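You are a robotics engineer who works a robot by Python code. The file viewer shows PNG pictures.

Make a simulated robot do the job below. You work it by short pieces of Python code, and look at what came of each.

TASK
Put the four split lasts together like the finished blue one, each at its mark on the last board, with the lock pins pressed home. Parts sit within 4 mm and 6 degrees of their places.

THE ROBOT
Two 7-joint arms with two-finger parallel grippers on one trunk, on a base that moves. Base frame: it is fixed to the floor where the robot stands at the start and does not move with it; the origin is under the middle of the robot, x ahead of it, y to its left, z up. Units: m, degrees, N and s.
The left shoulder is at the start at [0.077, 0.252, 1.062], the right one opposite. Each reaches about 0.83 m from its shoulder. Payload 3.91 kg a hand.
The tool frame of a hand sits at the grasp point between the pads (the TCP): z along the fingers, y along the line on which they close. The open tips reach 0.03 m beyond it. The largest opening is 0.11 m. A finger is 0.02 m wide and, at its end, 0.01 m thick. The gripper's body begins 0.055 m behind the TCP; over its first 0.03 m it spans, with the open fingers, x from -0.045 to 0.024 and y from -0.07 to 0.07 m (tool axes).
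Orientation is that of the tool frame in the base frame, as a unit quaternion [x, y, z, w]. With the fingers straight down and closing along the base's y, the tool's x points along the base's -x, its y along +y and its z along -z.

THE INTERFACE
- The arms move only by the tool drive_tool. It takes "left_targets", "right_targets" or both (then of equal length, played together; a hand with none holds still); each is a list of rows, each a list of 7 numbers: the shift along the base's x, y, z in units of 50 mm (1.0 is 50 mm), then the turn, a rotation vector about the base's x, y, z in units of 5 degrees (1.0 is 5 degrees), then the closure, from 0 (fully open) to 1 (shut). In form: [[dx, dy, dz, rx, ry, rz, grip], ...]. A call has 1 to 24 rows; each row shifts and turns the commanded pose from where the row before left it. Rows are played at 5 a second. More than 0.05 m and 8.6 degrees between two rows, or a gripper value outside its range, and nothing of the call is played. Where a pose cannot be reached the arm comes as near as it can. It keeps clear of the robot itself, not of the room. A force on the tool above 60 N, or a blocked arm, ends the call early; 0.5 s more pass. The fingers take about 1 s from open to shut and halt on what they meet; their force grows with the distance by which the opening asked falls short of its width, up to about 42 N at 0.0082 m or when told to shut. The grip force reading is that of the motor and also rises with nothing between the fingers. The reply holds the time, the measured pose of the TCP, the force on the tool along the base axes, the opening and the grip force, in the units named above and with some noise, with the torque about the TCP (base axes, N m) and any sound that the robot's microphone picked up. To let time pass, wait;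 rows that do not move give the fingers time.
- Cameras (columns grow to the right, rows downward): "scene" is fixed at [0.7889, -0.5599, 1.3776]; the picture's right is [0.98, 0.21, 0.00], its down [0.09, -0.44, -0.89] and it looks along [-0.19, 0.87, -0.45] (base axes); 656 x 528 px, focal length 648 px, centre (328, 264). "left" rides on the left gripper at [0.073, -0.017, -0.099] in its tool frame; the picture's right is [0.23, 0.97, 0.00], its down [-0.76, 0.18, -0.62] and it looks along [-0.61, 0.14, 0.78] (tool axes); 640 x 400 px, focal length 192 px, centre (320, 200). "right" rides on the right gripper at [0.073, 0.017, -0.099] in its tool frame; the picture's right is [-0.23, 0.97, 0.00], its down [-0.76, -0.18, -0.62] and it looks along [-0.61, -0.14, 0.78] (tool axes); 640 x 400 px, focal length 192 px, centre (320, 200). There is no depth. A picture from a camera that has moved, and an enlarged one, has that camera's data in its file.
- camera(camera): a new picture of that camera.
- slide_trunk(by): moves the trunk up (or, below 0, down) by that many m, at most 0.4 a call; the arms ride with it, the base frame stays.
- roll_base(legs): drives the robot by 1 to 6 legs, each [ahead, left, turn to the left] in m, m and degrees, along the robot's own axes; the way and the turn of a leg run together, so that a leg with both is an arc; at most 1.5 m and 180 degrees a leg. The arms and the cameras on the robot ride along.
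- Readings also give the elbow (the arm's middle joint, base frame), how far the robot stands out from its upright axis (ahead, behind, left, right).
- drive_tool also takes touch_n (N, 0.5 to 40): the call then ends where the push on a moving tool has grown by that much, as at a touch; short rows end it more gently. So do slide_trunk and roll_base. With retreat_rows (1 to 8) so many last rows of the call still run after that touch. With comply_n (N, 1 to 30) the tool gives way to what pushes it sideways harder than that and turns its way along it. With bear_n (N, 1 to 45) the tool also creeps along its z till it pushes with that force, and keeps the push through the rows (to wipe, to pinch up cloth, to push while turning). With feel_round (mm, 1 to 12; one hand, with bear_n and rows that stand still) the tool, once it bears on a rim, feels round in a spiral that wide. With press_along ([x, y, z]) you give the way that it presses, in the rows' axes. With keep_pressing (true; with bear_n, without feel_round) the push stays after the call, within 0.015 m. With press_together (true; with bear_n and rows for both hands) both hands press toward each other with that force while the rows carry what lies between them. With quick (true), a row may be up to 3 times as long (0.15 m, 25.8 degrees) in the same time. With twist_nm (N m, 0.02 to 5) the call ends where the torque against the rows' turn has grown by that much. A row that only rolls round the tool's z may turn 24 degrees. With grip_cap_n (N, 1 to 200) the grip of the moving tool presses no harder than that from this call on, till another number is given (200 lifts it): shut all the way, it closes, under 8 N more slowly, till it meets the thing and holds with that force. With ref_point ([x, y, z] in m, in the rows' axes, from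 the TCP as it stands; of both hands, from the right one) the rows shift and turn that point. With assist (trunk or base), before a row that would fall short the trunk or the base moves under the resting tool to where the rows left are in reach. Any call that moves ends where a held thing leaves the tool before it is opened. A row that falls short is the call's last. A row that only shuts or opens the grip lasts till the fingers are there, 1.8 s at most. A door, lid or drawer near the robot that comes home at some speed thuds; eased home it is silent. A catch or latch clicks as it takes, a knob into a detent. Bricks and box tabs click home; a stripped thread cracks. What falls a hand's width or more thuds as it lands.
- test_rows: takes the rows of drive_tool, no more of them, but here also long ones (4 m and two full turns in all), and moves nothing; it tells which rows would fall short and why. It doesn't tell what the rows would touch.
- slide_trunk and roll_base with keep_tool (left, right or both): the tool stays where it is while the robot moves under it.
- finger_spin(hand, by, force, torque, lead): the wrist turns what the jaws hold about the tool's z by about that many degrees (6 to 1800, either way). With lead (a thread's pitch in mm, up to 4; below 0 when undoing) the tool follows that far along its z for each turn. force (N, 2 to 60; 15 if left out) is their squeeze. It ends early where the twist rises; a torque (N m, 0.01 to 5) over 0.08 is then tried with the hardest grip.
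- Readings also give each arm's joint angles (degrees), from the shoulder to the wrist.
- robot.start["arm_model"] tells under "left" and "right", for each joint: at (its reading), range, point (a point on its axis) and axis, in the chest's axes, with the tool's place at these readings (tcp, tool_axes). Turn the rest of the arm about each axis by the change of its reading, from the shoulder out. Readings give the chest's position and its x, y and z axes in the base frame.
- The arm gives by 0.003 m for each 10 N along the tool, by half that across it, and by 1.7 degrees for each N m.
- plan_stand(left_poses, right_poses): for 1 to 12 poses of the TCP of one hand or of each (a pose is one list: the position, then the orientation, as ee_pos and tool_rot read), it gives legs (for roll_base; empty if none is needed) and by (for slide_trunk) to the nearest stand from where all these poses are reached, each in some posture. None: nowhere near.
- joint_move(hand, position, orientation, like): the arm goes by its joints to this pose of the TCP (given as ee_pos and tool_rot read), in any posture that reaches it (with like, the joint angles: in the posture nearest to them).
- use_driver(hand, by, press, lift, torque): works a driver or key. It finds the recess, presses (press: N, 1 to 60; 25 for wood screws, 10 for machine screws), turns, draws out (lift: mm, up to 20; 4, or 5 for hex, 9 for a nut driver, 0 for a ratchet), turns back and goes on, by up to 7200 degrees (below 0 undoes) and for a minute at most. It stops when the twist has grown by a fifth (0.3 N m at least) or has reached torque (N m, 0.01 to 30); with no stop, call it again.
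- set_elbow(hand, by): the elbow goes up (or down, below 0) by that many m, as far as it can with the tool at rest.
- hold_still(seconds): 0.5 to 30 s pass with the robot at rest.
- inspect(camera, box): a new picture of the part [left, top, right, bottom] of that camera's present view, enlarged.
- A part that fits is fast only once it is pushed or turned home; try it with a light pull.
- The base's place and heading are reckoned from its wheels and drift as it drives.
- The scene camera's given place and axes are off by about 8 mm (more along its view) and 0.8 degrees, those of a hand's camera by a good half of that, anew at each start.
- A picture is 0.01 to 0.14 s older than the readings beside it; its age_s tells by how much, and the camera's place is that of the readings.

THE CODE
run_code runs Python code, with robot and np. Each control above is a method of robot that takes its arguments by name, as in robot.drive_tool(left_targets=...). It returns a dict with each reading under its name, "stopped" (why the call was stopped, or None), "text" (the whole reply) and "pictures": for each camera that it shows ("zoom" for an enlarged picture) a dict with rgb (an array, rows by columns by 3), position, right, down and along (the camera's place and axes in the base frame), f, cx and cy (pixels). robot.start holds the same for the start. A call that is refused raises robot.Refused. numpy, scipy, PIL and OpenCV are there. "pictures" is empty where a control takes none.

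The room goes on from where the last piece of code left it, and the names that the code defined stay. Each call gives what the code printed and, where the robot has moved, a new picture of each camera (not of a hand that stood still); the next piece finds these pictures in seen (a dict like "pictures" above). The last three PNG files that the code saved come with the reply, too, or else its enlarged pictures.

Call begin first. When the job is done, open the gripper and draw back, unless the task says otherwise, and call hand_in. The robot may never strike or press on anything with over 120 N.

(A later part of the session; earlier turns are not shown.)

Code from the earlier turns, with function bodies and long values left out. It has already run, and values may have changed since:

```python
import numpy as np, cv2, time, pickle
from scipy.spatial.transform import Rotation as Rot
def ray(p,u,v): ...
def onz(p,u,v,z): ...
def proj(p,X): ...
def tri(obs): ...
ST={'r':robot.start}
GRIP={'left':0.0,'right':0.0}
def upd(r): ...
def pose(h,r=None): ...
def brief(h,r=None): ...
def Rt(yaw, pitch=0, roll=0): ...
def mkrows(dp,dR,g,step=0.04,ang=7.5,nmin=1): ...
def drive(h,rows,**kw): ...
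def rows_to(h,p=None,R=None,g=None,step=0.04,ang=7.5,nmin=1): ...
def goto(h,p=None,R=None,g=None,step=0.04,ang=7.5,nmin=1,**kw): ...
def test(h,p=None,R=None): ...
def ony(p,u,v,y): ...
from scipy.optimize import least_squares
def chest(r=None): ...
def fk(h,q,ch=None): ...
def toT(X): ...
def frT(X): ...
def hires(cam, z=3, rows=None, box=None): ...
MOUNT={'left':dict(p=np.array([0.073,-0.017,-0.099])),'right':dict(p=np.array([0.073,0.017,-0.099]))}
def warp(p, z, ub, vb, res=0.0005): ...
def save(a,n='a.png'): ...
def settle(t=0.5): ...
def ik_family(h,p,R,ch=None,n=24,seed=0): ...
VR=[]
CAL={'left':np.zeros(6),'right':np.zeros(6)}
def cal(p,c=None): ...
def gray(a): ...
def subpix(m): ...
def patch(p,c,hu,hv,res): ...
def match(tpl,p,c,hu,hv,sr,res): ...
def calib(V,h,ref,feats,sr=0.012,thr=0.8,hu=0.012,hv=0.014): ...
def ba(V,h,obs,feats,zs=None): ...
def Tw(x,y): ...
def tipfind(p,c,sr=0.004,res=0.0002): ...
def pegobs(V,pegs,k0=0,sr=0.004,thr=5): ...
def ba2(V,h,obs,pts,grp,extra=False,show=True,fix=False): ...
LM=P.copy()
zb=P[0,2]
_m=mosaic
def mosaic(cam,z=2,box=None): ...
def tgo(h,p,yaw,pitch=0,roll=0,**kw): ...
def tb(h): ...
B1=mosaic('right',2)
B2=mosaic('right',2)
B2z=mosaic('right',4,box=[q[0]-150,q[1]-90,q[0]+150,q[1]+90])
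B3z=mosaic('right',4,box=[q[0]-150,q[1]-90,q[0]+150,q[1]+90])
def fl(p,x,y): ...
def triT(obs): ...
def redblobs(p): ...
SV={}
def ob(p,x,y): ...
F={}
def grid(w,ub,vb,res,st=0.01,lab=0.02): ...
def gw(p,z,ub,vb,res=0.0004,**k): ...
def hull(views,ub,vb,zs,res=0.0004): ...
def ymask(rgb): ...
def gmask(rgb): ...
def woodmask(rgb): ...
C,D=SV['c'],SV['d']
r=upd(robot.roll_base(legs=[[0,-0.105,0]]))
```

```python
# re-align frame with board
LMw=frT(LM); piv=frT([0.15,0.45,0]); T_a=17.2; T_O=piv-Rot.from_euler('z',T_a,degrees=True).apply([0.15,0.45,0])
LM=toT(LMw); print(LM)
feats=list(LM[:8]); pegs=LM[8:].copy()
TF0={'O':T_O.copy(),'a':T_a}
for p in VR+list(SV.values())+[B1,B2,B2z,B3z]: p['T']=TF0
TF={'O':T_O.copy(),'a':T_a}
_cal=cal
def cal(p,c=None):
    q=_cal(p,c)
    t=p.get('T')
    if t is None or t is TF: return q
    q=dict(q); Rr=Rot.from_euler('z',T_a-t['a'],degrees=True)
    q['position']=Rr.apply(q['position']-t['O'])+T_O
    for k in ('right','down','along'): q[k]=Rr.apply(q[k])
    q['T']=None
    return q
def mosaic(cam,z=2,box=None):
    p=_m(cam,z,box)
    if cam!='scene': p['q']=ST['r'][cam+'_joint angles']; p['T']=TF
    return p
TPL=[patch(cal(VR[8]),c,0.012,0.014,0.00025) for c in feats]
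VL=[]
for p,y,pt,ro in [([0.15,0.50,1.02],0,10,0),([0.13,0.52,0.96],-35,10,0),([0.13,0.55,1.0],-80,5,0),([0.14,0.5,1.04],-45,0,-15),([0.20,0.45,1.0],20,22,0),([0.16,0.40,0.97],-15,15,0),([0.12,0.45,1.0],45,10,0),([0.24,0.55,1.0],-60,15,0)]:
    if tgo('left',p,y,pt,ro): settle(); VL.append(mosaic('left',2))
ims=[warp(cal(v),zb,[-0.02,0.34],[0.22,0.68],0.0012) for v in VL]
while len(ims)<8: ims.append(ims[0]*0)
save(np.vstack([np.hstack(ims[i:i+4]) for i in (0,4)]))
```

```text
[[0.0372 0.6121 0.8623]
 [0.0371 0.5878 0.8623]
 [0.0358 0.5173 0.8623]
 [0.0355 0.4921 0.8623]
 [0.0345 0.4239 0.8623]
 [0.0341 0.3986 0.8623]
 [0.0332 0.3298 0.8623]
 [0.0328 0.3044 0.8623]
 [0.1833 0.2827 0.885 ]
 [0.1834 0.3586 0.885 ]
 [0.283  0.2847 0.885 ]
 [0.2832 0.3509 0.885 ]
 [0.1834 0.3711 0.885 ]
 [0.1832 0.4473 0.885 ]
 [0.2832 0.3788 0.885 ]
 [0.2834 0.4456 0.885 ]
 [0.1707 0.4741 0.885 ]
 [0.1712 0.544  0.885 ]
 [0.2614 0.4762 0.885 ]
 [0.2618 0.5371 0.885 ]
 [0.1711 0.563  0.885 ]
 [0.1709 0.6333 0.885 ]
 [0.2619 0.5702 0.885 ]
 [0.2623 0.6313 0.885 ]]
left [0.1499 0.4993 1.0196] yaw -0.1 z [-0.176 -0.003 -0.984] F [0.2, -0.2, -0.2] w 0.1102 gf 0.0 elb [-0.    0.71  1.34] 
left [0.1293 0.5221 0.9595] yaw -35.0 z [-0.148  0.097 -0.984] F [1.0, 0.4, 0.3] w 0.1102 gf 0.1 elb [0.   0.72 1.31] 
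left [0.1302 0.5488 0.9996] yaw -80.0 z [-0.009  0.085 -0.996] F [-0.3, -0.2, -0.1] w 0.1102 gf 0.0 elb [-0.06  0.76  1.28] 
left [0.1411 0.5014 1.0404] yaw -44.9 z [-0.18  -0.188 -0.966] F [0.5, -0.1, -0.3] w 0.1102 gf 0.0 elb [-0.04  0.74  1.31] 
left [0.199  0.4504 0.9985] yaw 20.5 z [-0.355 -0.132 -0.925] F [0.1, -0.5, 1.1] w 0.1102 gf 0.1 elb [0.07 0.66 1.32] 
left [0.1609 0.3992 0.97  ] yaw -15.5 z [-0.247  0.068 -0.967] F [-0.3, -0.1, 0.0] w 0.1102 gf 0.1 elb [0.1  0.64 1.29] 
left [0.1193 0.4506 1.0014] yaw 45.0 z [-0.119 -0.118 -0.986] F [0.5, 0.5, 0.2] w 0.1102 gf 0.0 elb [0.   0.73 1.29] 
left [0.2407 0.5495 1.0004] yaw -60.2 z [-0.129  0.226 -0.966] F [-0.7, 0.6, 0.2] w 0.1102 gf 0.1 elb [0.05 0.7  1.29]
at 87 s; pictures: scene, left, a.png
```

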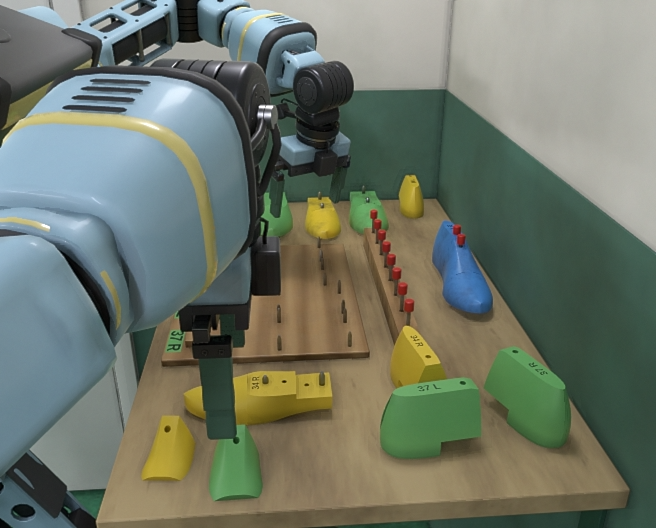

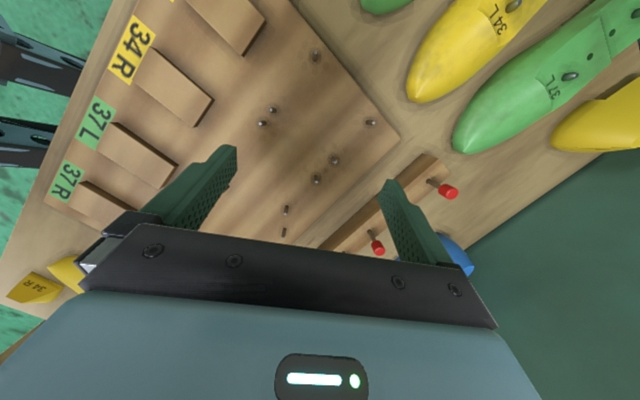

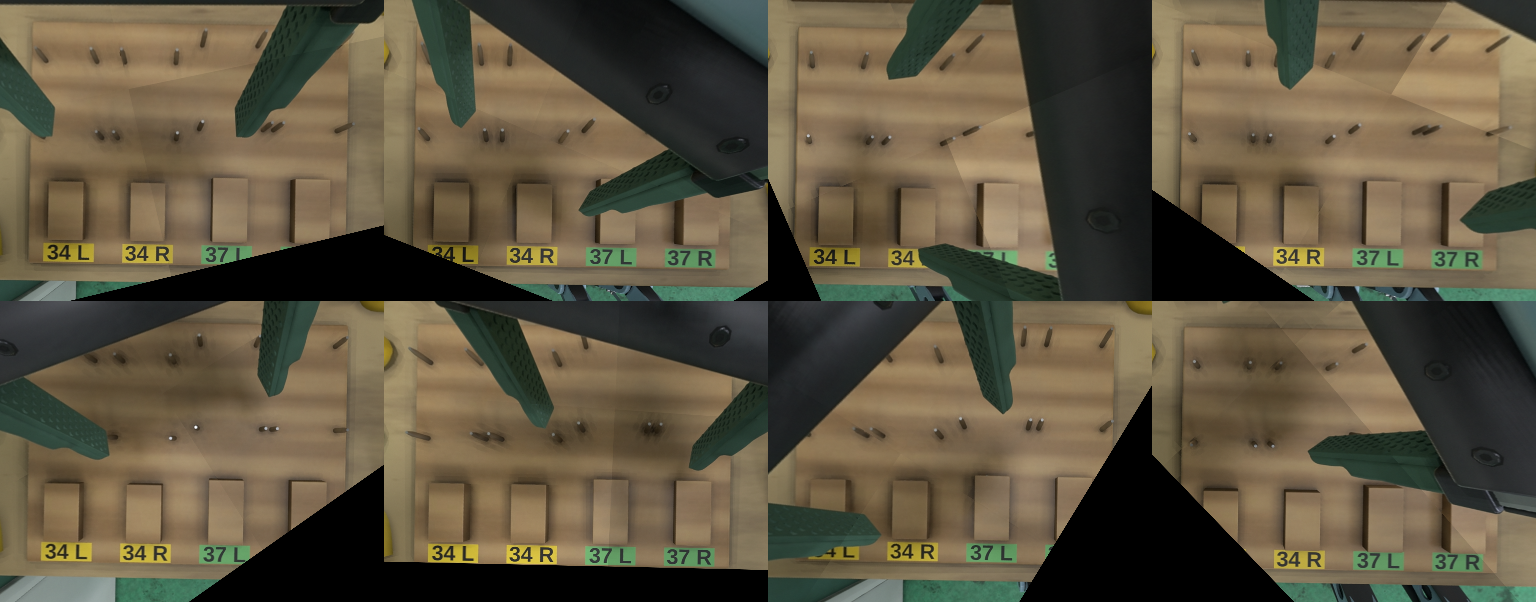

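```python
def labobs(V,sr=0.012,thr=0.8):
    o=[]
    for k,c in enumerate(feats):
        for n,v in enumerate(V):
            X,s,uv=match(TPL[k],cal(v),c,0.012,0.014,sr,0.00025)
            if s>thr: o.append((n,k,uv,s))
    return o
def setframe(d):
    # d: dU,dV,dz,dyaw(rad) about (0.15,0.45)
    global T_O,T_a
    piv=frT([0.15+d[0],0.45+d[1],d[2]]); T_a=T_a+np.degrees(d[3])
    T_O=piv-Rot.from_euler('z',T_a,degrees=True).apply([0.15,0.45,0]); TF['O']=T_O.copy(); TF['a']=T_a
def fitframe(V,obs,h=None,apply=True,zw=1,aw=1,show=True):
    on=np.array([o[0] for o in obs]);ok=np.array([o[1] for o in obs]);ouv=np.array([o[2] for o in obs])
    def res(x):
        P=frT(Rot.from_rotvec([0,0,x[3]]).apply(LM-[0.15,0.45,0])+[0.15+x[0],0.45+x[1],x[2]]);r=np.zeros((len(obs),2))
        for n,v in enumerate(V):
            m=on==n
            if not m.any(): continue
            q=cal(v,x[4:] if h else None);X=P[ok[m]];d=np.linalg.norm(X-q['position'],axis=1)
            a=(proj(q,X)-[q['cx'],q['cy']])/q['f']; b=(ouv[m]-[q['cx'],q['cy']])/q['f']
            r[m]=(a-b)/np.sqrt(1+(a**2).sum(1,keepdims=True))*d[:,None]*1000
        e=[x[2]*100*zw,x[3]*10*aw]
        if h: e+=list(x[4:7]*60)+list(x[7:]*30)
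        return np.r_[r.ravel(),e]
    s=least_squares(res,np.r_[np.zeros(4),CAL[h] if h else []],loss='soft_l1',f_scale=0.4,x_scale=0.001)
    r=s.fun[:2*len(obs)].reshape(-1,2)
    print('n',len(obs),'frame mm',s.x[:3]*1000,'deg %.2f'%np.degrees(s.x[3]),'rms %.2f med %.2f'%(np.sqrt(np.mean(r**2)),np.median(abs(r))))
    if h: print('cal',s.x[4:7]*1000,np.degrees(s.x[7:]))
    if show and len(V)>1:
      for n in range(len(V)):
        m=on==n
        if m.any(): print(n,m.sum(),r[m].mean(0),r[m].std(0))
    if apply:
        setframe(s.x[:4])
        if h: CAL[h]=s.x[4:].copy()
    return s.x
o=labobs(VL); x=fitframe(VL,o,'left',show=False)
o=labobs(VL,0.004)+pegobs(VL,pegs,8,0.003,8); x=fitframe(VL,o,'left')
```

```text
n 45 frame mm [ 0.4278  0.0501 -2.8602] deg -0.70 rms 0.52 med 0.19
cal [ 3.4766 -4.5878  2.5807] [-0.43    0.348  -0.1929]
n 126 frame mm [-0.2424 -0.2262  0.0209] deg -0.15 rms 0.55 med 0.32
cal [ 3.9123 -3.3349  2.6844] [-0.1817  0.2958 -0.0865]
0 18 [0.0624 0.2563] [0.4864 0.3291]
1 14 [ 0.0113 -0.3011] [0.4373 0.2707]
2 12 [-0.3923  0.082 ] [0.6005 0.427 ]
3 20 [0.0809 0.327 ] [0.4389 0.4391]
4 15 [-0.7867  0.0568] [1.054  0.3846]
5 18 [ 0.0081 -0.2314] [0.2147 0.568 ]
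6 15 [ 0.1248 -0.2584] [0.2254 0.3205]
7 14 [ 0.3849 -0.0503] [0.4694 0.3768]
at 87 s; pictures: none, as the robot has not moved
```

```python
tgo('left',[0.25,0.76,1.02],0,8); settle(); SV['e']=mosaic('left',4,box=[160,0,480,200])
tgo('left',[0.28,0.74,1.02],-80,0); settle(); SV['f']=mosaic('left',2,box=[0,0,640,200]); SV['f4']=mosaic('left',4,box=[160,0,480,200])
save(SV['e']['rgb'],'a.png'); save(SV['f4']['rgb'],'b.png')
```

```text
left [0.2491 0.7593 1.0193] yaw 0.1 z [-0.143  0.002 -0.99 ] F [0.3, -0.9, -0.8] w 0.1102 gf 0.2 elb [-0.03  0.75  1.25] 
left [0.2807 0.7399 1.0197] yaw -80.1 z [ 0.004 -0.002 -1.   ] F [-0.1, -0.2, 0.2] w 0.1102 gf 0.1 elb [-0.03  0.75  1.25]
at 92 s; pictures: scene, left, a.png, b.png
```

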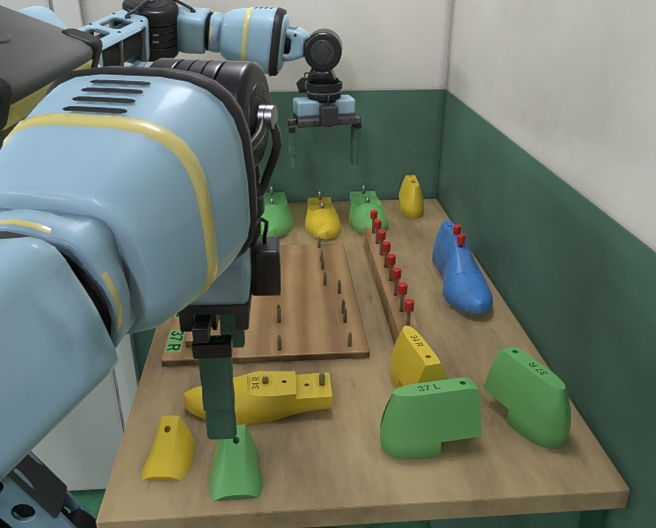

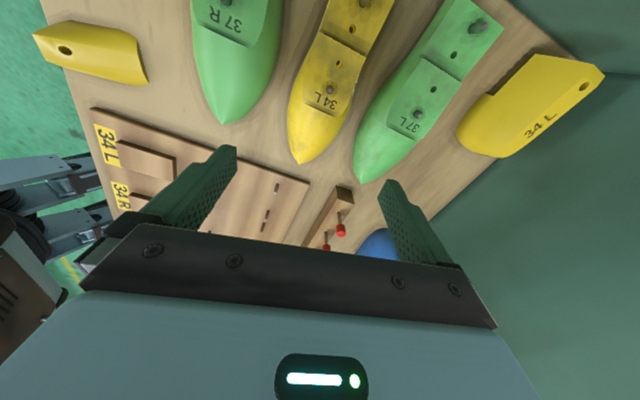

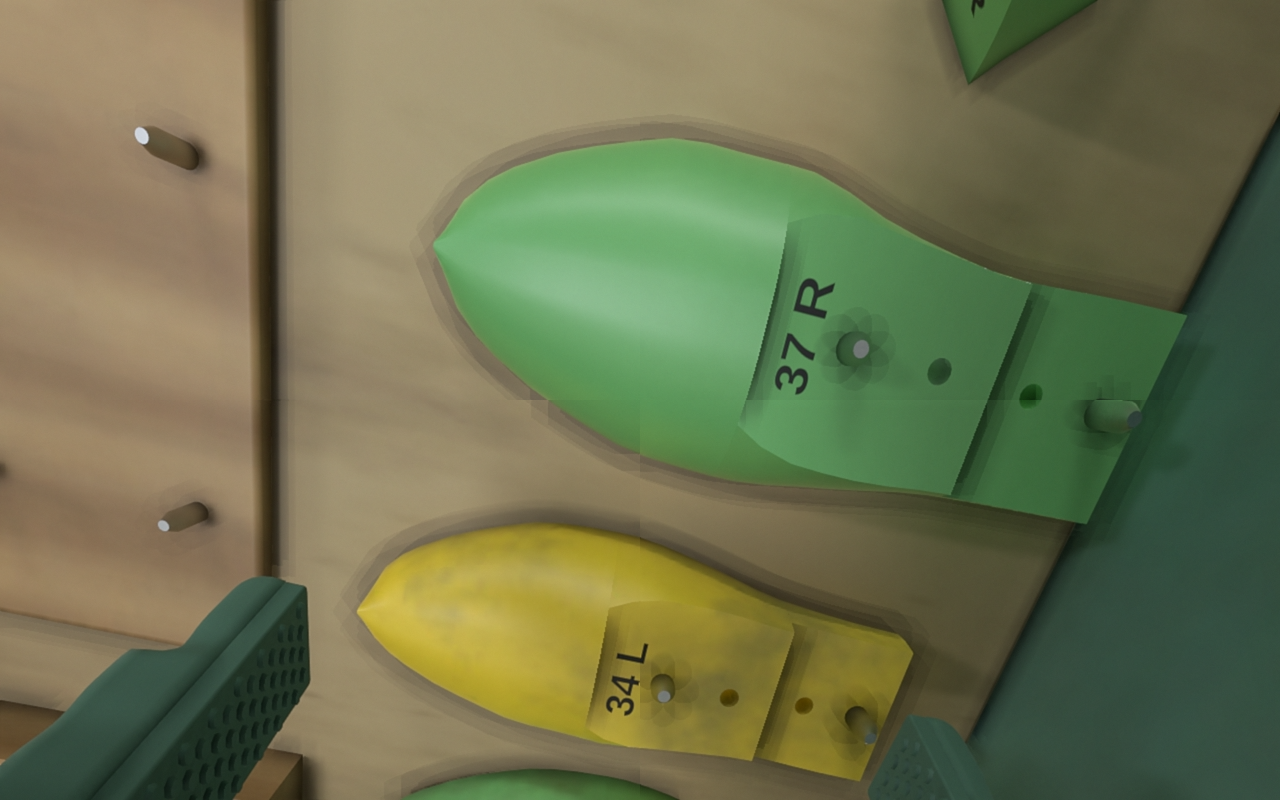

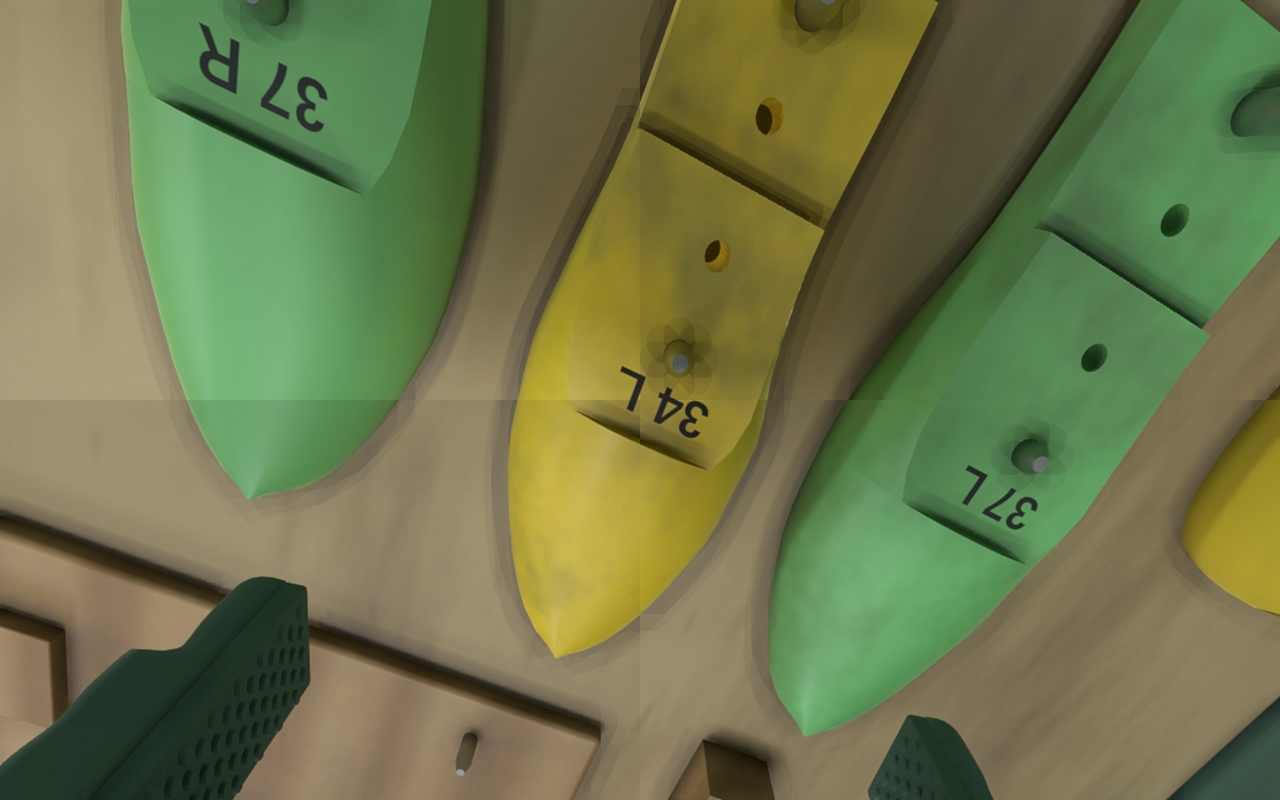

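```python
E,Ff=SV['e'],SV['f4']
for n,a,b in [('34L dS',(664,695),(680,362)),('34L holeW',(729,697),(717,255)),('34L holeH',(804,705),(768,116)),('34L toe',(358,611),(557,657)),('37R toe',(434,244),(250,499)),('37R front1',(788,223),(152,95)),('37R front2',(741,428),(363,193)),('37R dS',(861,349),(251,0))]:
    F[n]=triT([ob(E,*a),ob(Ff,*b)]); print(n,F[n])
tgo('left',[0.36,0.74,1.02],5,-5); settle(); SV['g']=mosaic('left',4,box=[160,0,480,200]); save(SV['g']['rgb'],'a.png')
save(np.hstack([gw(SV['e'],0.888,[0.10,0.34],[0.66,0.92],0.0004),gw(SV['g'],0.888,[0.26,0.50],[0.66,0.92],0.0004)]),'b.png')
```

```text
34L dS (array([0.2766, 0.7841, 0.894 ]), array([0., 0.]))
34L holeW (array([0.2762, 0.8072, 0.8849]), array([0.1, 0.1]))
34L holeH (array([0.2756, 0.835 , 0.8795]), array([0., 0.]))
34L toe (array([0.2781, 0.6819, 0.8727]), array([0.2, 0.2]))
37R toe (array([0.1741, 0.6968, 0.874 ]), array([0.4, 0.4]))
37R front1 (array([0.15  , 0.7842, 0.8876]), array([0.2, 0.2]))
37R front2 (array([0.1964, 0.7858, 0.8918]), array([0., 0.]))
37R dS (array([0.1723, 0.8084, 0.8998]), array([0.7, 0.7]))
left [0.3597 0.7419 1.0203] yaw 5.3 z [ 0.085  0.006 -0.996] F [-0.6, 0.2, -0.1] w 0.1102 gf 0.1 elb [0.04 0.71 1.26]
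at 96 s; pictures: scene, left, a.png, b.png
```

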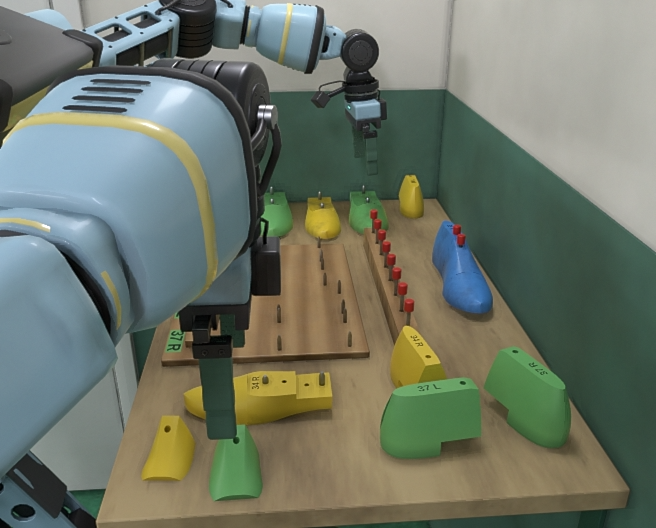

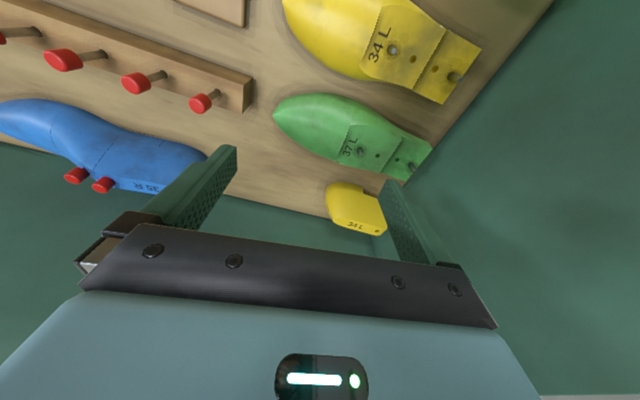

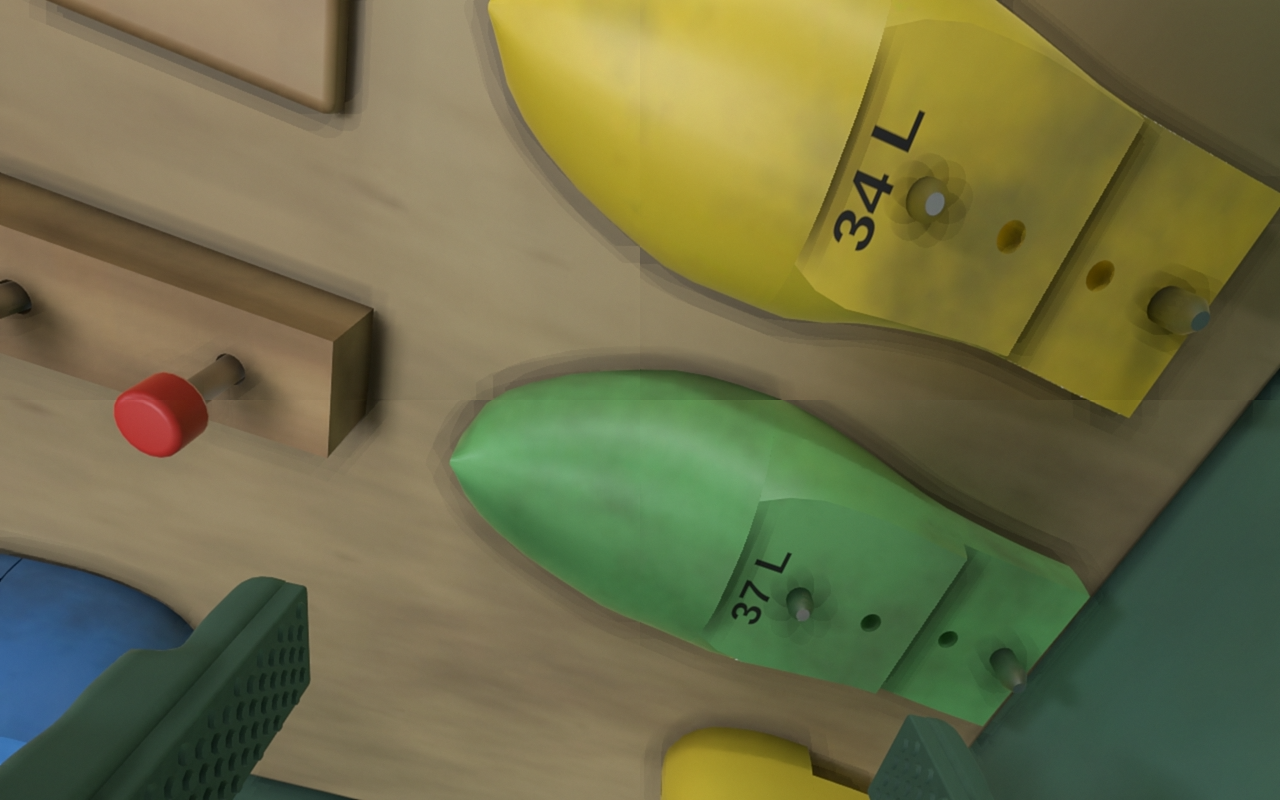

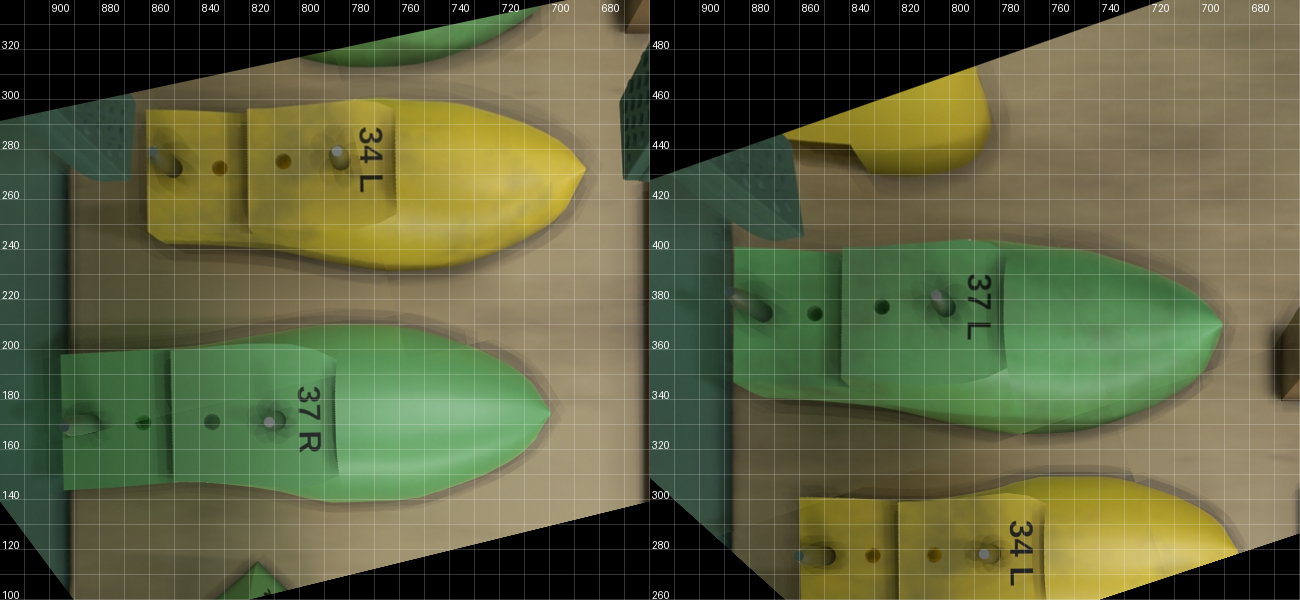

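```python
G=SV['g']
def oz(p,x,y,z): return toT(onz(cal(p),x,y,z+T_O[2]))
for n,a,b in [('37L dS',(802,613),(1040,464)),('37L holeW',(870,622),(1094,357)),('37L holeH',(948,639),(1175,220)),('37L toe',(450,461),(806,737)),('34L dS',(934,203),(680,362)),('34L holeH',(1100,275),(768,116)),('34L dL',(1200,321),(829,-3))]:
    F[n]=triT([ob(G,*a),ob(Ff,*b)]); print(n,F[n])
print('37L tail',oz(G,1089,596,0.8815),oz(G,985,725,0.8815),'dL',oz(G,1018,686,0.90),oz(G,1003,662,0.8815))
print('37R holeW',oz(E,939,371,0.888),'holeH',oz(E,1030,395,0.8815),'tail',oz(E,1187,316,0.8815),oz(E,1086,523,0.8815),'dS',oz(E,861,349,0.898),'dL',oz(E,1134,418,0.90),oz(E,1100,414,0.8815))
print('table edge',oz(G,1280,370,0.85),oz(G,975,745,0.85),oz(E,1280,113,0.85))
pf=seen['left']; print(toT(onz(cal(SV['f']),1240,105,1.0)))
```

```text
37L dS (array([0.3763, 0.8011, 0.8972]), array([0.5, 0.5]))
37L holeW (array([0.3768, 0.8271, 0.8869]), array([0.7, 0.7]))
37L holeH (array([0.3768, 0.8579, 0.8809]), array([0.8, 0.8]))
37L toe (array([0.3739, 0.6898, 0.8784]), array([0.3, 0.3]))
34L dS (array([0.2775, 0.7842, 0.8934]), array([0.8, 0.8]))
34L holeH (array([0.2767, 0.8354, 0.8781]), array([1., 1.]))
34L dL (array([0.2768, 0.8535, 0.8982]), array([0.8, 0.8]))
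37L tail [0.3491 0.8911 0.8815] [0.4042 0.8915 0.8815] dL [0.3768 0.8778 0.9   ] [0.379  0.8808 0.8815]
37R holeW [0.171 0.835 0.888] holeH [0.1702 0.8654 0.8815] tail [0.1429 0.8985 0.8815] [0.1982 0.8995 0.8815] dS [0.1717 0.8094 0.898 ] dL [0.1699 0.8865 0.9   ] [0.17   0.8877 0.8815]
table edge [0.2802 0.9168 0.85  ] [0.4325 0.918  0.85  ] [0.0892 0.9158 0.85  ]
[0.3814 0.8655 1.0028]
at 96 s; pictures: none, as the robot has not moved
```

```python
def G_(w): return float(np.clip(1-w/0.11,0,1))
def vT(d): return Rot.from_euler('z',T_a,degrees=True).apply(np.array(d,float))
def rel(h,d,step=0.03,g=None,nmin=1,rot=None,**kw):
    dR=Rot.identity() if rot is None else Rot.from_rotvec(np.radians(vT(rot)))
    return drive(h,mkrows(vT(d),dR,GRIP[h] if g is None else g,step,7.5,nmin),**kw)
def grip(h,w=None,g=None,n=1,**kw):
    g=G_(w) if g is None else g
    return drive(h,[[0,0,0,0,0,0,g]]*n,**kw)
def exact(h):
    # tool pose from the noise-free camera data
    t=robot.camera(camera=h)['pictures'][h]; M=np.stack([t['right'],t['down'],t['along']],1)
    R=Rot.from_matrix(M)*RCT[h].inv(); return np.array(t['position'])-R.apply(PCT[h]),R
RCT={};PCT={}
for h,V in (('left',VL),('right',VR)):
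    Rs=[v['tool'][1].inv()*Rot.from_matrix(np.stack([v['right'],v['down'],v['along']],1)) for v in V]
    RCT[h]=Rot.concatenate(Rs).mean()
    PCT[h]=np.mean([(Rot.from_matrix(np.stack([v['right'],v['down'],v['along']],1))*RCT[h].inv()).inv().apply(v['position']-v['tool'][0]) for v in V],0)
    print(RCT[h].as_matrix().T,PCT[h])
tgo('left',[0.215,0.55,0.98],0,0,g=G_(0.09))
tgo('left',[0.215,0.55,0.905],0,0)
r=rel('left',[0,0,-0.02],step=0.001,touch_n=2); tb('left'); print(r['text'][:200])
r=settle(); tb('left')
rel('left',[0,0,0.06]); tb('left')
```

```text
[[ 0.2268  0.9739  0.0004]
 [-0.7616  0.1776 -0.6233]
 [-0.6071  0.1411  0.782 ]] [ 0.0749 -0.0173 -0.098 ]
[[-0.2272  0.9738 -0.    ]
 [-0.7618 -0.1778 -0.623 ]
 [-0.6067 -0.1415  0.7822]] [ 0.0724  0.0169 -0.0984]
left [0.2143 0.5504 0.9802] yaw -0.1 z [ 0.  0. -1.] F [0.3, -0.1, 1.7] w 0.09 gf 0.1 elb [-0.01  0.74  1.27] 
left [0.2143 0.5492 0.9061] yaw -0.1 z [-0.001  0.004 -1.   ] F [0.4, 0.0, -0.5] w 0.09 gf 0.0 elb [0.02 0.73 1.25] 
STOPPED stopped in row 12 (left hand): the force on the tool changed by as much as was asked; the commanded pose now lies on the row's line, as far along as the tool got
left [0.2163 0.5483 0.8943] yaw -0.1 z [ 0.     0.002 -1.   ] F [-0.3, 0.0, 0.9] w 0.09 gf 0.1 elb [0.02 0.72 1.25] stopped in row 12 (left hand): the force on the tool changed by as much as was asked; the commanded pose now lies on the row's line, as far along as the tool got
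time_s: 101.7
left_ee_pos: [0.5112, 0.4432, 0.8915]
left_tool_rot: [-0.141, 0.99, 0.001, 0.0]
left_contact_force: [-0.3, 0.0, 0.9]
left_torque: [-0.01, 0.05, 0.02]
left_gripper_width: 0.09
left_grippe
left [0.2163 0.5483 0.8943] yaw -0.1 z [ 0.     0.002 -1.   ] F [0.1, 0.7, 0.7] w 0.09 gf 0.1 elb [0.02 0.72 1.25] 
left [0.2157 0.5487 0.9538] yaw -0.1 z [ 0.     0.002 -1.   ] F [-0.5, -0.4, -0.3] w 0.09 gf 0.0 elb [-0.    0.73  1.27]
at 103 s; pictures: scene, left
```

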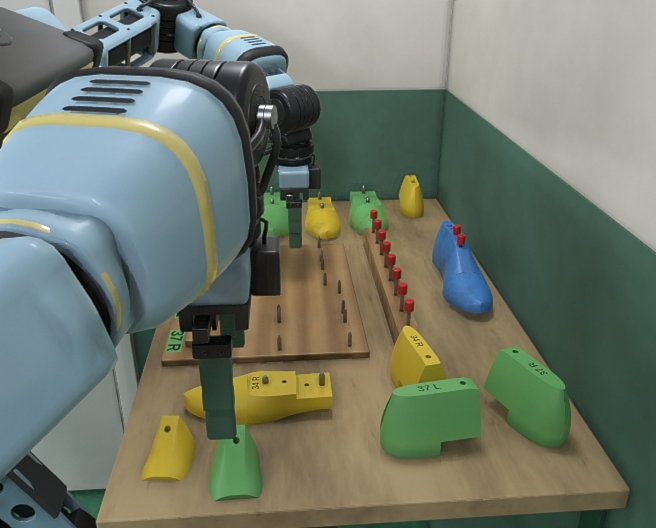

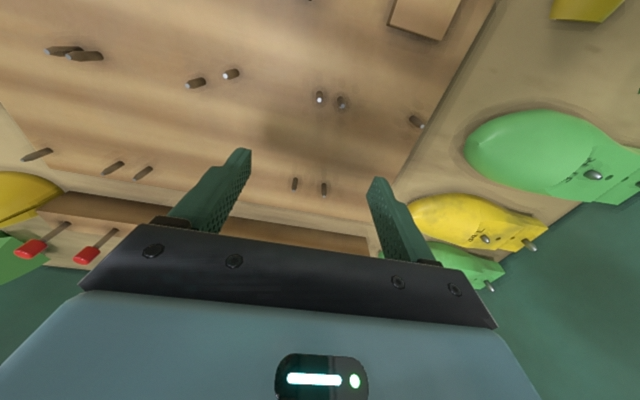

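```python
for h,V in (('left',VL+[SV['e'],SV['f'],SV['g']]),('right',VR+[SV[k] for k in 'abcd'])):
    for v in V:
        R=Rot.from_matrix(np.stack([v['right'],v['down'],v['along']],1))*RCT[h].inv()
        d=v['position']-R.apply(MOUNT[h]['p'])-v['tool'][0]
        print(h,(d*1000).round(1),(R.inv().apply(d)*1000).round(1),np.degrees((R*v['tool'][1].inv()).as_rotvec()).round(2))
```

```text
left [-3.5 -0.1 -0.5] [3.2 1.  1.1] [ 0.03 -0.06  0.13]
left [-1.5 -0.5 -0.3] [ 1.2 -1.   0.5] [ 0.16  0.04 -0.08]
left [-1.1  2.4 -1.2] [2.5 0.1 1.4] [0.04 0.04 0.07]
left [-2.9 -0.4 -1.7] [ 2.4 -1.2  2.1] [-0.09  0.05 -0.02]
left [-1.5 -0.5  1.3] [ 1.8  0.5 -0.6] [ 0.02 -0.12 -0.01]
left [-1.5 -0.6 -1.1] [ 1.2 -0.5  1.4] [-0.02 -0.08 -0.  ]
left [-1.  -1.2 -1. ] [1.3 0.3 1.3] [-0.05 -0.   -0.12]
left [-2.2  0.2 -0.7] [ 1.5 -1.3  1.1] [ 0.08 -0.01  0.02]
left [-3.1 -0.7  0.1] [3.2 0.2 0.4] [ 0.06 -0.01 -0.02]
left [-2.7  0.4 -0. ] [ 1.5 -2.3 -0. ] [ 0.04 -0.11 -0.03]
left [-0.9 -1.6 -1.5] [ 1.6 -1.2  1.4] [ 0.01 -0.01 -0.06]
right [ 1.9 -0.2 -1.2] [-2.1 -0.7  0.7] [-0.07  0.13 -0.13]
right [ 0.6  1.5 -1.6] [-2.   0.5  1. ] [-0.07  0.16 -0.08]
right [ 0.8  1.1 -1.6] [-1.2 -0.7  1.6] [ 0.01 -0.03  0.05]
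right [ 0.   1.6 -0.8] [0.2 1.5 0.9] [ 0.08 -0.12 -0.02]
right [ 0.4 -0.   1. ] [-0.1 -0.1 -1.1] [-0.01 -0.11  0.07]
right [ 0.5 -0.9 -1.1] [-0.  -1.   1.1] [-0.01 -0.01 -0.01]
right [ 0.8  0.8 -0.6] [-1.2 -0.5  0.3] [ 0.04 -0.    0.04]
right [ 0.8 -0.8 -0.6] [ 0.9 -0.5  0.7] [ 0.03 -0.07 -0.04]
right [ 0.6  0.2 -1.3] [-0.6 -0.6  1.2] [ 0.03 -0.05  0.05]
right [-0.1  1.1  0.4] [ 0.5  1.  -0.3] [-0.05  0.01  0.02]
right [-0.4  0.5 -1.1] [0.  0.6 1.1] [-0.15 -0.05 -0.04]
right [ 0.5 -1.3 -0.3] [ 1.3 -0.4  0.3] [ 0.05 -0.07  0.04]
right [ 1.7  2.1 -0.7] [-1.4  2.2  0.9] [-0.01 -0.01  0.01]
right [ 2.2 -0.4 -0.4] [-1.2 -1.8  0.6] [ 0.07 -0.08  0.01]
at 103 s; pictures: none, as the robot has not moved
```

```python
PCT={h:MOUNT[h]['p'].copy() for h in MOUNT}
for i in range(10):
    r=rel('left',[0,0,0.002 if i<6 else -0.002]); p,R=exact('left'); print((toT(pose('left')[0])*1000).round(1),(toT(p)*1000).round(1),r['left_joint angles'],(toT(fk('left',r['left_joint angles'])[0])*1000).round(1))
```

```text
[214.8 548.6 956.5] [213.7 550.  956.8] [-30.3, 116.4, 35.8, 118.5, 95.7, -66.1, 46.1] [215.4 548.8 957. ]
[217.4 548.3 958.6] [213.1 548.2 958.4] [-30.0, 116.3, 35.9, 118.5, 95.9, -66.4, 46.0] [215.7 549.  959.3]
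[214.9 548.1 960.2] [212.8 549.4 960.2] [-29.7, 116.2, 35.9, 118.6, 96.1, -66.6, 45.9] [215.5 548.8 961. ]
[216.1 548.3 962.1] [214.2 549.2 962. ] [-29.4, 116.2, 36.0, 118.6, 96.3, -66.9, 45.9] [215.8 548.8 963.4]
[215.5 548.2 965.4] [213.4 548.9 964.4] [-29.1, 116.1, 36.0, 118.7, 96.5, -67.2, 45.8] [215.2 548.9 965.1]
[215.8 548.4 966.9] [213.5 548.8 967. ] [-28.8, 116.1, 36.1, 118.7, 96.7, -67.5, 45.7] [215.7 548.9 967.5]
[216.  549.1 964. ] [212.5 549.  964. ] [-29.1, 116.2, 36.0, 118.7, 96.5, -67.2, 45.8] [215.5 548.6 965.2]
[216.  548.3 962.9] [212.8 548.9 962.1] [-29.4, 116.2, 35.9, 118.7, 96.3, -66.9, 45.9] [215.  548.6 962.8]
[214.4 548.9 960.3] [213.  549.6 960. ] [-29.6, 116.3, 35.8, 118.6, 96.1, -66.6, 45.9] [215.6 548.9 961.2]
[216.6 548.8 958.8] [212.3 547.6 958.1] [-29.9, 116.4, 35.7, 118.6, 95.9, -66.3, 46.0] [215.3 548.6 958.9]
at 108 s; pictures: scene, left
```

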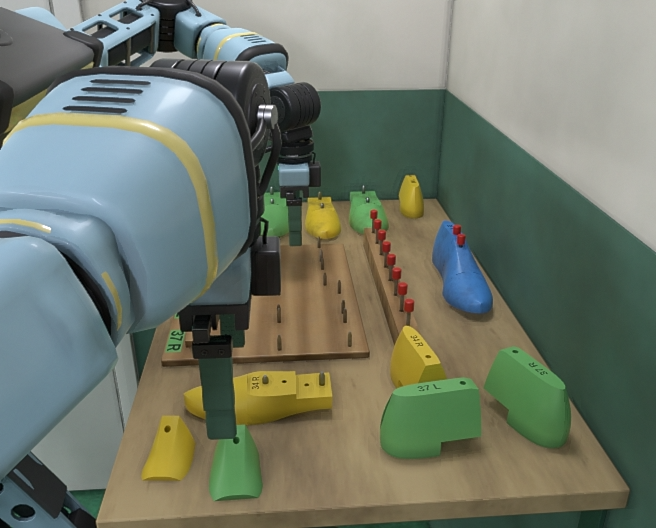

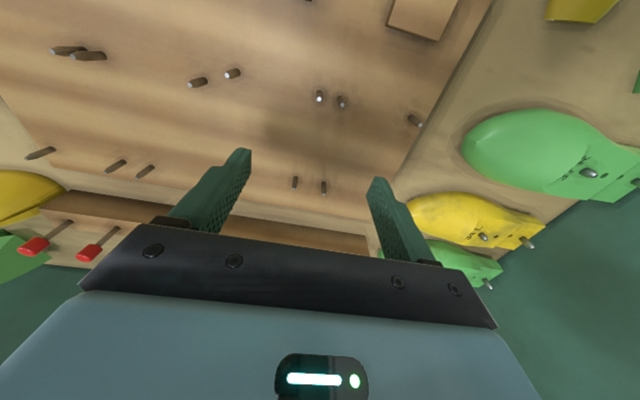

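```python
PCT={'left':np.array([0.0749,-0.0173,-0.098]),'right':np.array([0.0724,0.0169,-0.0984])}
LOG=[]; FUS={}; FKB={'left':np.zeros(3),'right':np.zeros(3)}
def upd(r):
    if 'left_ee_pos' in r:
        ST['r']=r
        for h in ('left','right'):
            a,B,_=fk(h,r[h+'_joint angles'],chest(r)); e=np.array(r[h+'_ee_pos']); Re=Rot.from_quat(r[h+'_tool_rot']); Rf=Rot.from_matrix(B)
            if h not in FUS or np.any(FUS[h]['e']!=e):
                LOG.append((h,e,e-a,(Re*Rf.inv()).as_rotvec())); FKB[h]=0.75*FKB[h]+0.25*(e-a)
            FUS[h]=dict(e=e,p=0.75*(a+FKB[h])+0.25*e,R=Rot.concatenate([Re,Rf]).mean())
    return r
def pose(h,r=None): return FUS[h]['p'].copy(),FUS[h]['R']
def mosaic(cam,z=2,box=None):
    p=_m(cam,z,box)
    if cam!='scene':
        p['raw']={k:p[k].copy() for k in ('position','right','down','along')}
        Rc=Rot.from_matrix(np.stack([p['right'],p['down'],p['along']],1))*RCT[cam].inv(); pc=p['position']-Rc.apply(PCT[cam])
        f=FUS[cam]
        if 'cam' not in f:
            f['p']=0.75*f['p']+0.25*pc; f['R']=Rot.concatenate([f['R'],Rc]).mean(weights=[0.55,0.45]); f['cam']=1
        p['position']=f['p']+f['R'].apply(PCT[cam]); p['right'],p['down'],p['along']=(f['R']*RCT[cam]).as_matrix().T
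        p['tool']=pose(cam); p['q']=ST['r'][cam+'_joint angles']; p['chest']=chest(); p['T']=TF
    return p
def fine(h,p,yaw,pitch=0,roll=0,tol=0.0005,n=2,**kw):
    for i in range(n):
        R=Rt(T_a+yaw,pitch,roll); p0,R0_=pose(h)
        if np.linalg.norm(frT(p)-p0)<tol and np.degrees((R*R0_.inv()).magnitude())<0.2: break
        r=goto(h,frT(p),R,**kw)
        if r['stopped']: break
    tb(h)
settle()
tgo('left',[0.20,0.70,1.0],-60,5)
tgo('left',[0.1722,0.780,0.95],-88.8,10,g=G_(0.092)); fine('left',[0.1722,0.780,0.95],-88.8,10)
pk=mosaic('left',2,box=[0,0,640,200]); save(gw(pk,0.888,[0.10,0.26],[0.68,0.92],0.0003))
```

```text
left [0.1997 0.7003 0.9999] yaw -59.9 z [-0.041  0.073 -0.996] F [-0.1, -0.1, 0.1] w 0.09 gf 0.1 elb [-0.09  0.77  1.22] 
left [0.1721 0.7797 0.9491] yaw -88.9 z [-0.004  0.175 -0.985] F [0.2, -0.3, -0.5] w 0.0921 gf 0.1 elb [-0.13  0.77  1.16] 
left [0.1725 0.7803 0.9502] yaw -88.7 z [-0.003  0.175 -0.985] F [-0.1, 0.7, 0.4] w 0.0921 gf 0.1 elb [-0.13  0.77  1.16]
at 112 s; pictures: scene, left, a.png
```

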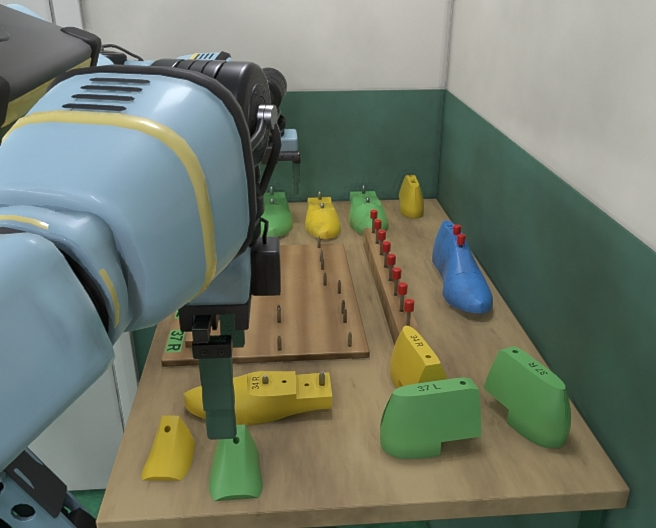

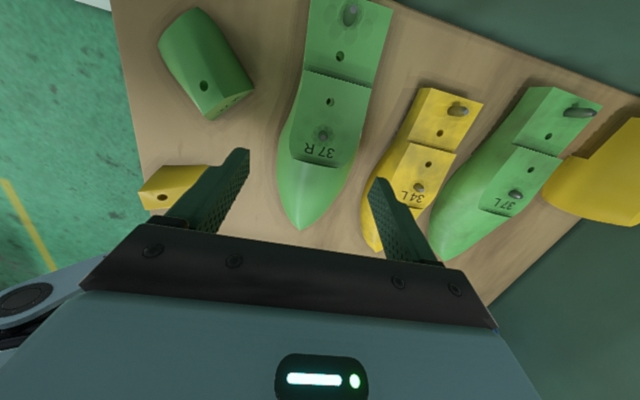

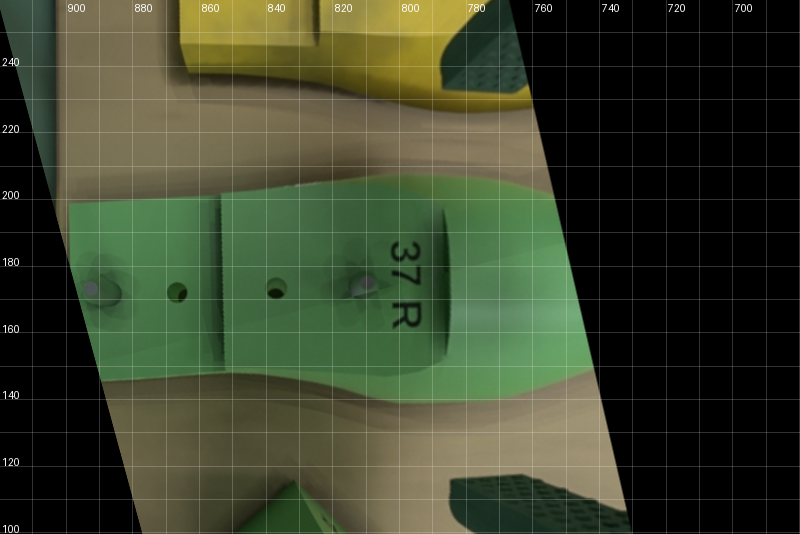

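```python
fine('left',[0.1735,0.781,0.92],-88.6,10,n=1)
r=goto('left',frT([0.1735,0.781,0.887]),step=0.004,touch_n=4); tb('left')
if not r['stopped']:
    grip('left',g=1.0,grip_cap_n=30); grip('left',g=1.0,n=3); tb('left')
    g0=mosaic('left',2,box=[160,0,480,200])
    rel('left',[0,-0.003,0.02],step=0.006); settle(); tb('left'); print(ST['r']['left_torque'])
    g1=mosaic('left',2,box=[160,0,480,200]); save(np.hstack([g0['rgb'],g1['rgb']]))
```

```text
left [0.1735 0.7808 0.9201] yaw -88.3 z [-0.008  0.176 -0.984] F [-0.2, 0.1, -0.5] w 0.0921 gf 0.0 elb [-0.13  0.77  1.17] 
left [0.1734 0.7818 0.8876] yaw -88.3 z [-0.008  0.176 -0.984] F [0.5, 0.0, 0.5] w 0.0921 gf 0.1 elb [-0.11  0.77  1.18] 
left [0.1738 0.782  0.8879] yaw -88.4 z [-0.006  0.175 -0.985] F [-0.5, -1.6, -0.3] w 0.0797 gf 25.1 elb [-0.11  0.77  1.18] 
left [0.174  0.7789 0.9072] yaw -88.3 z [-0.006  0.174 -0.985] F [0.0, -0.5, -3.9] w 0.0797 gf 25.4 elb [-0.12  0.77  1.17] 
[-0.08, -0.03, 0.01]
at 119 s; pictures: scene, left, a.png
```

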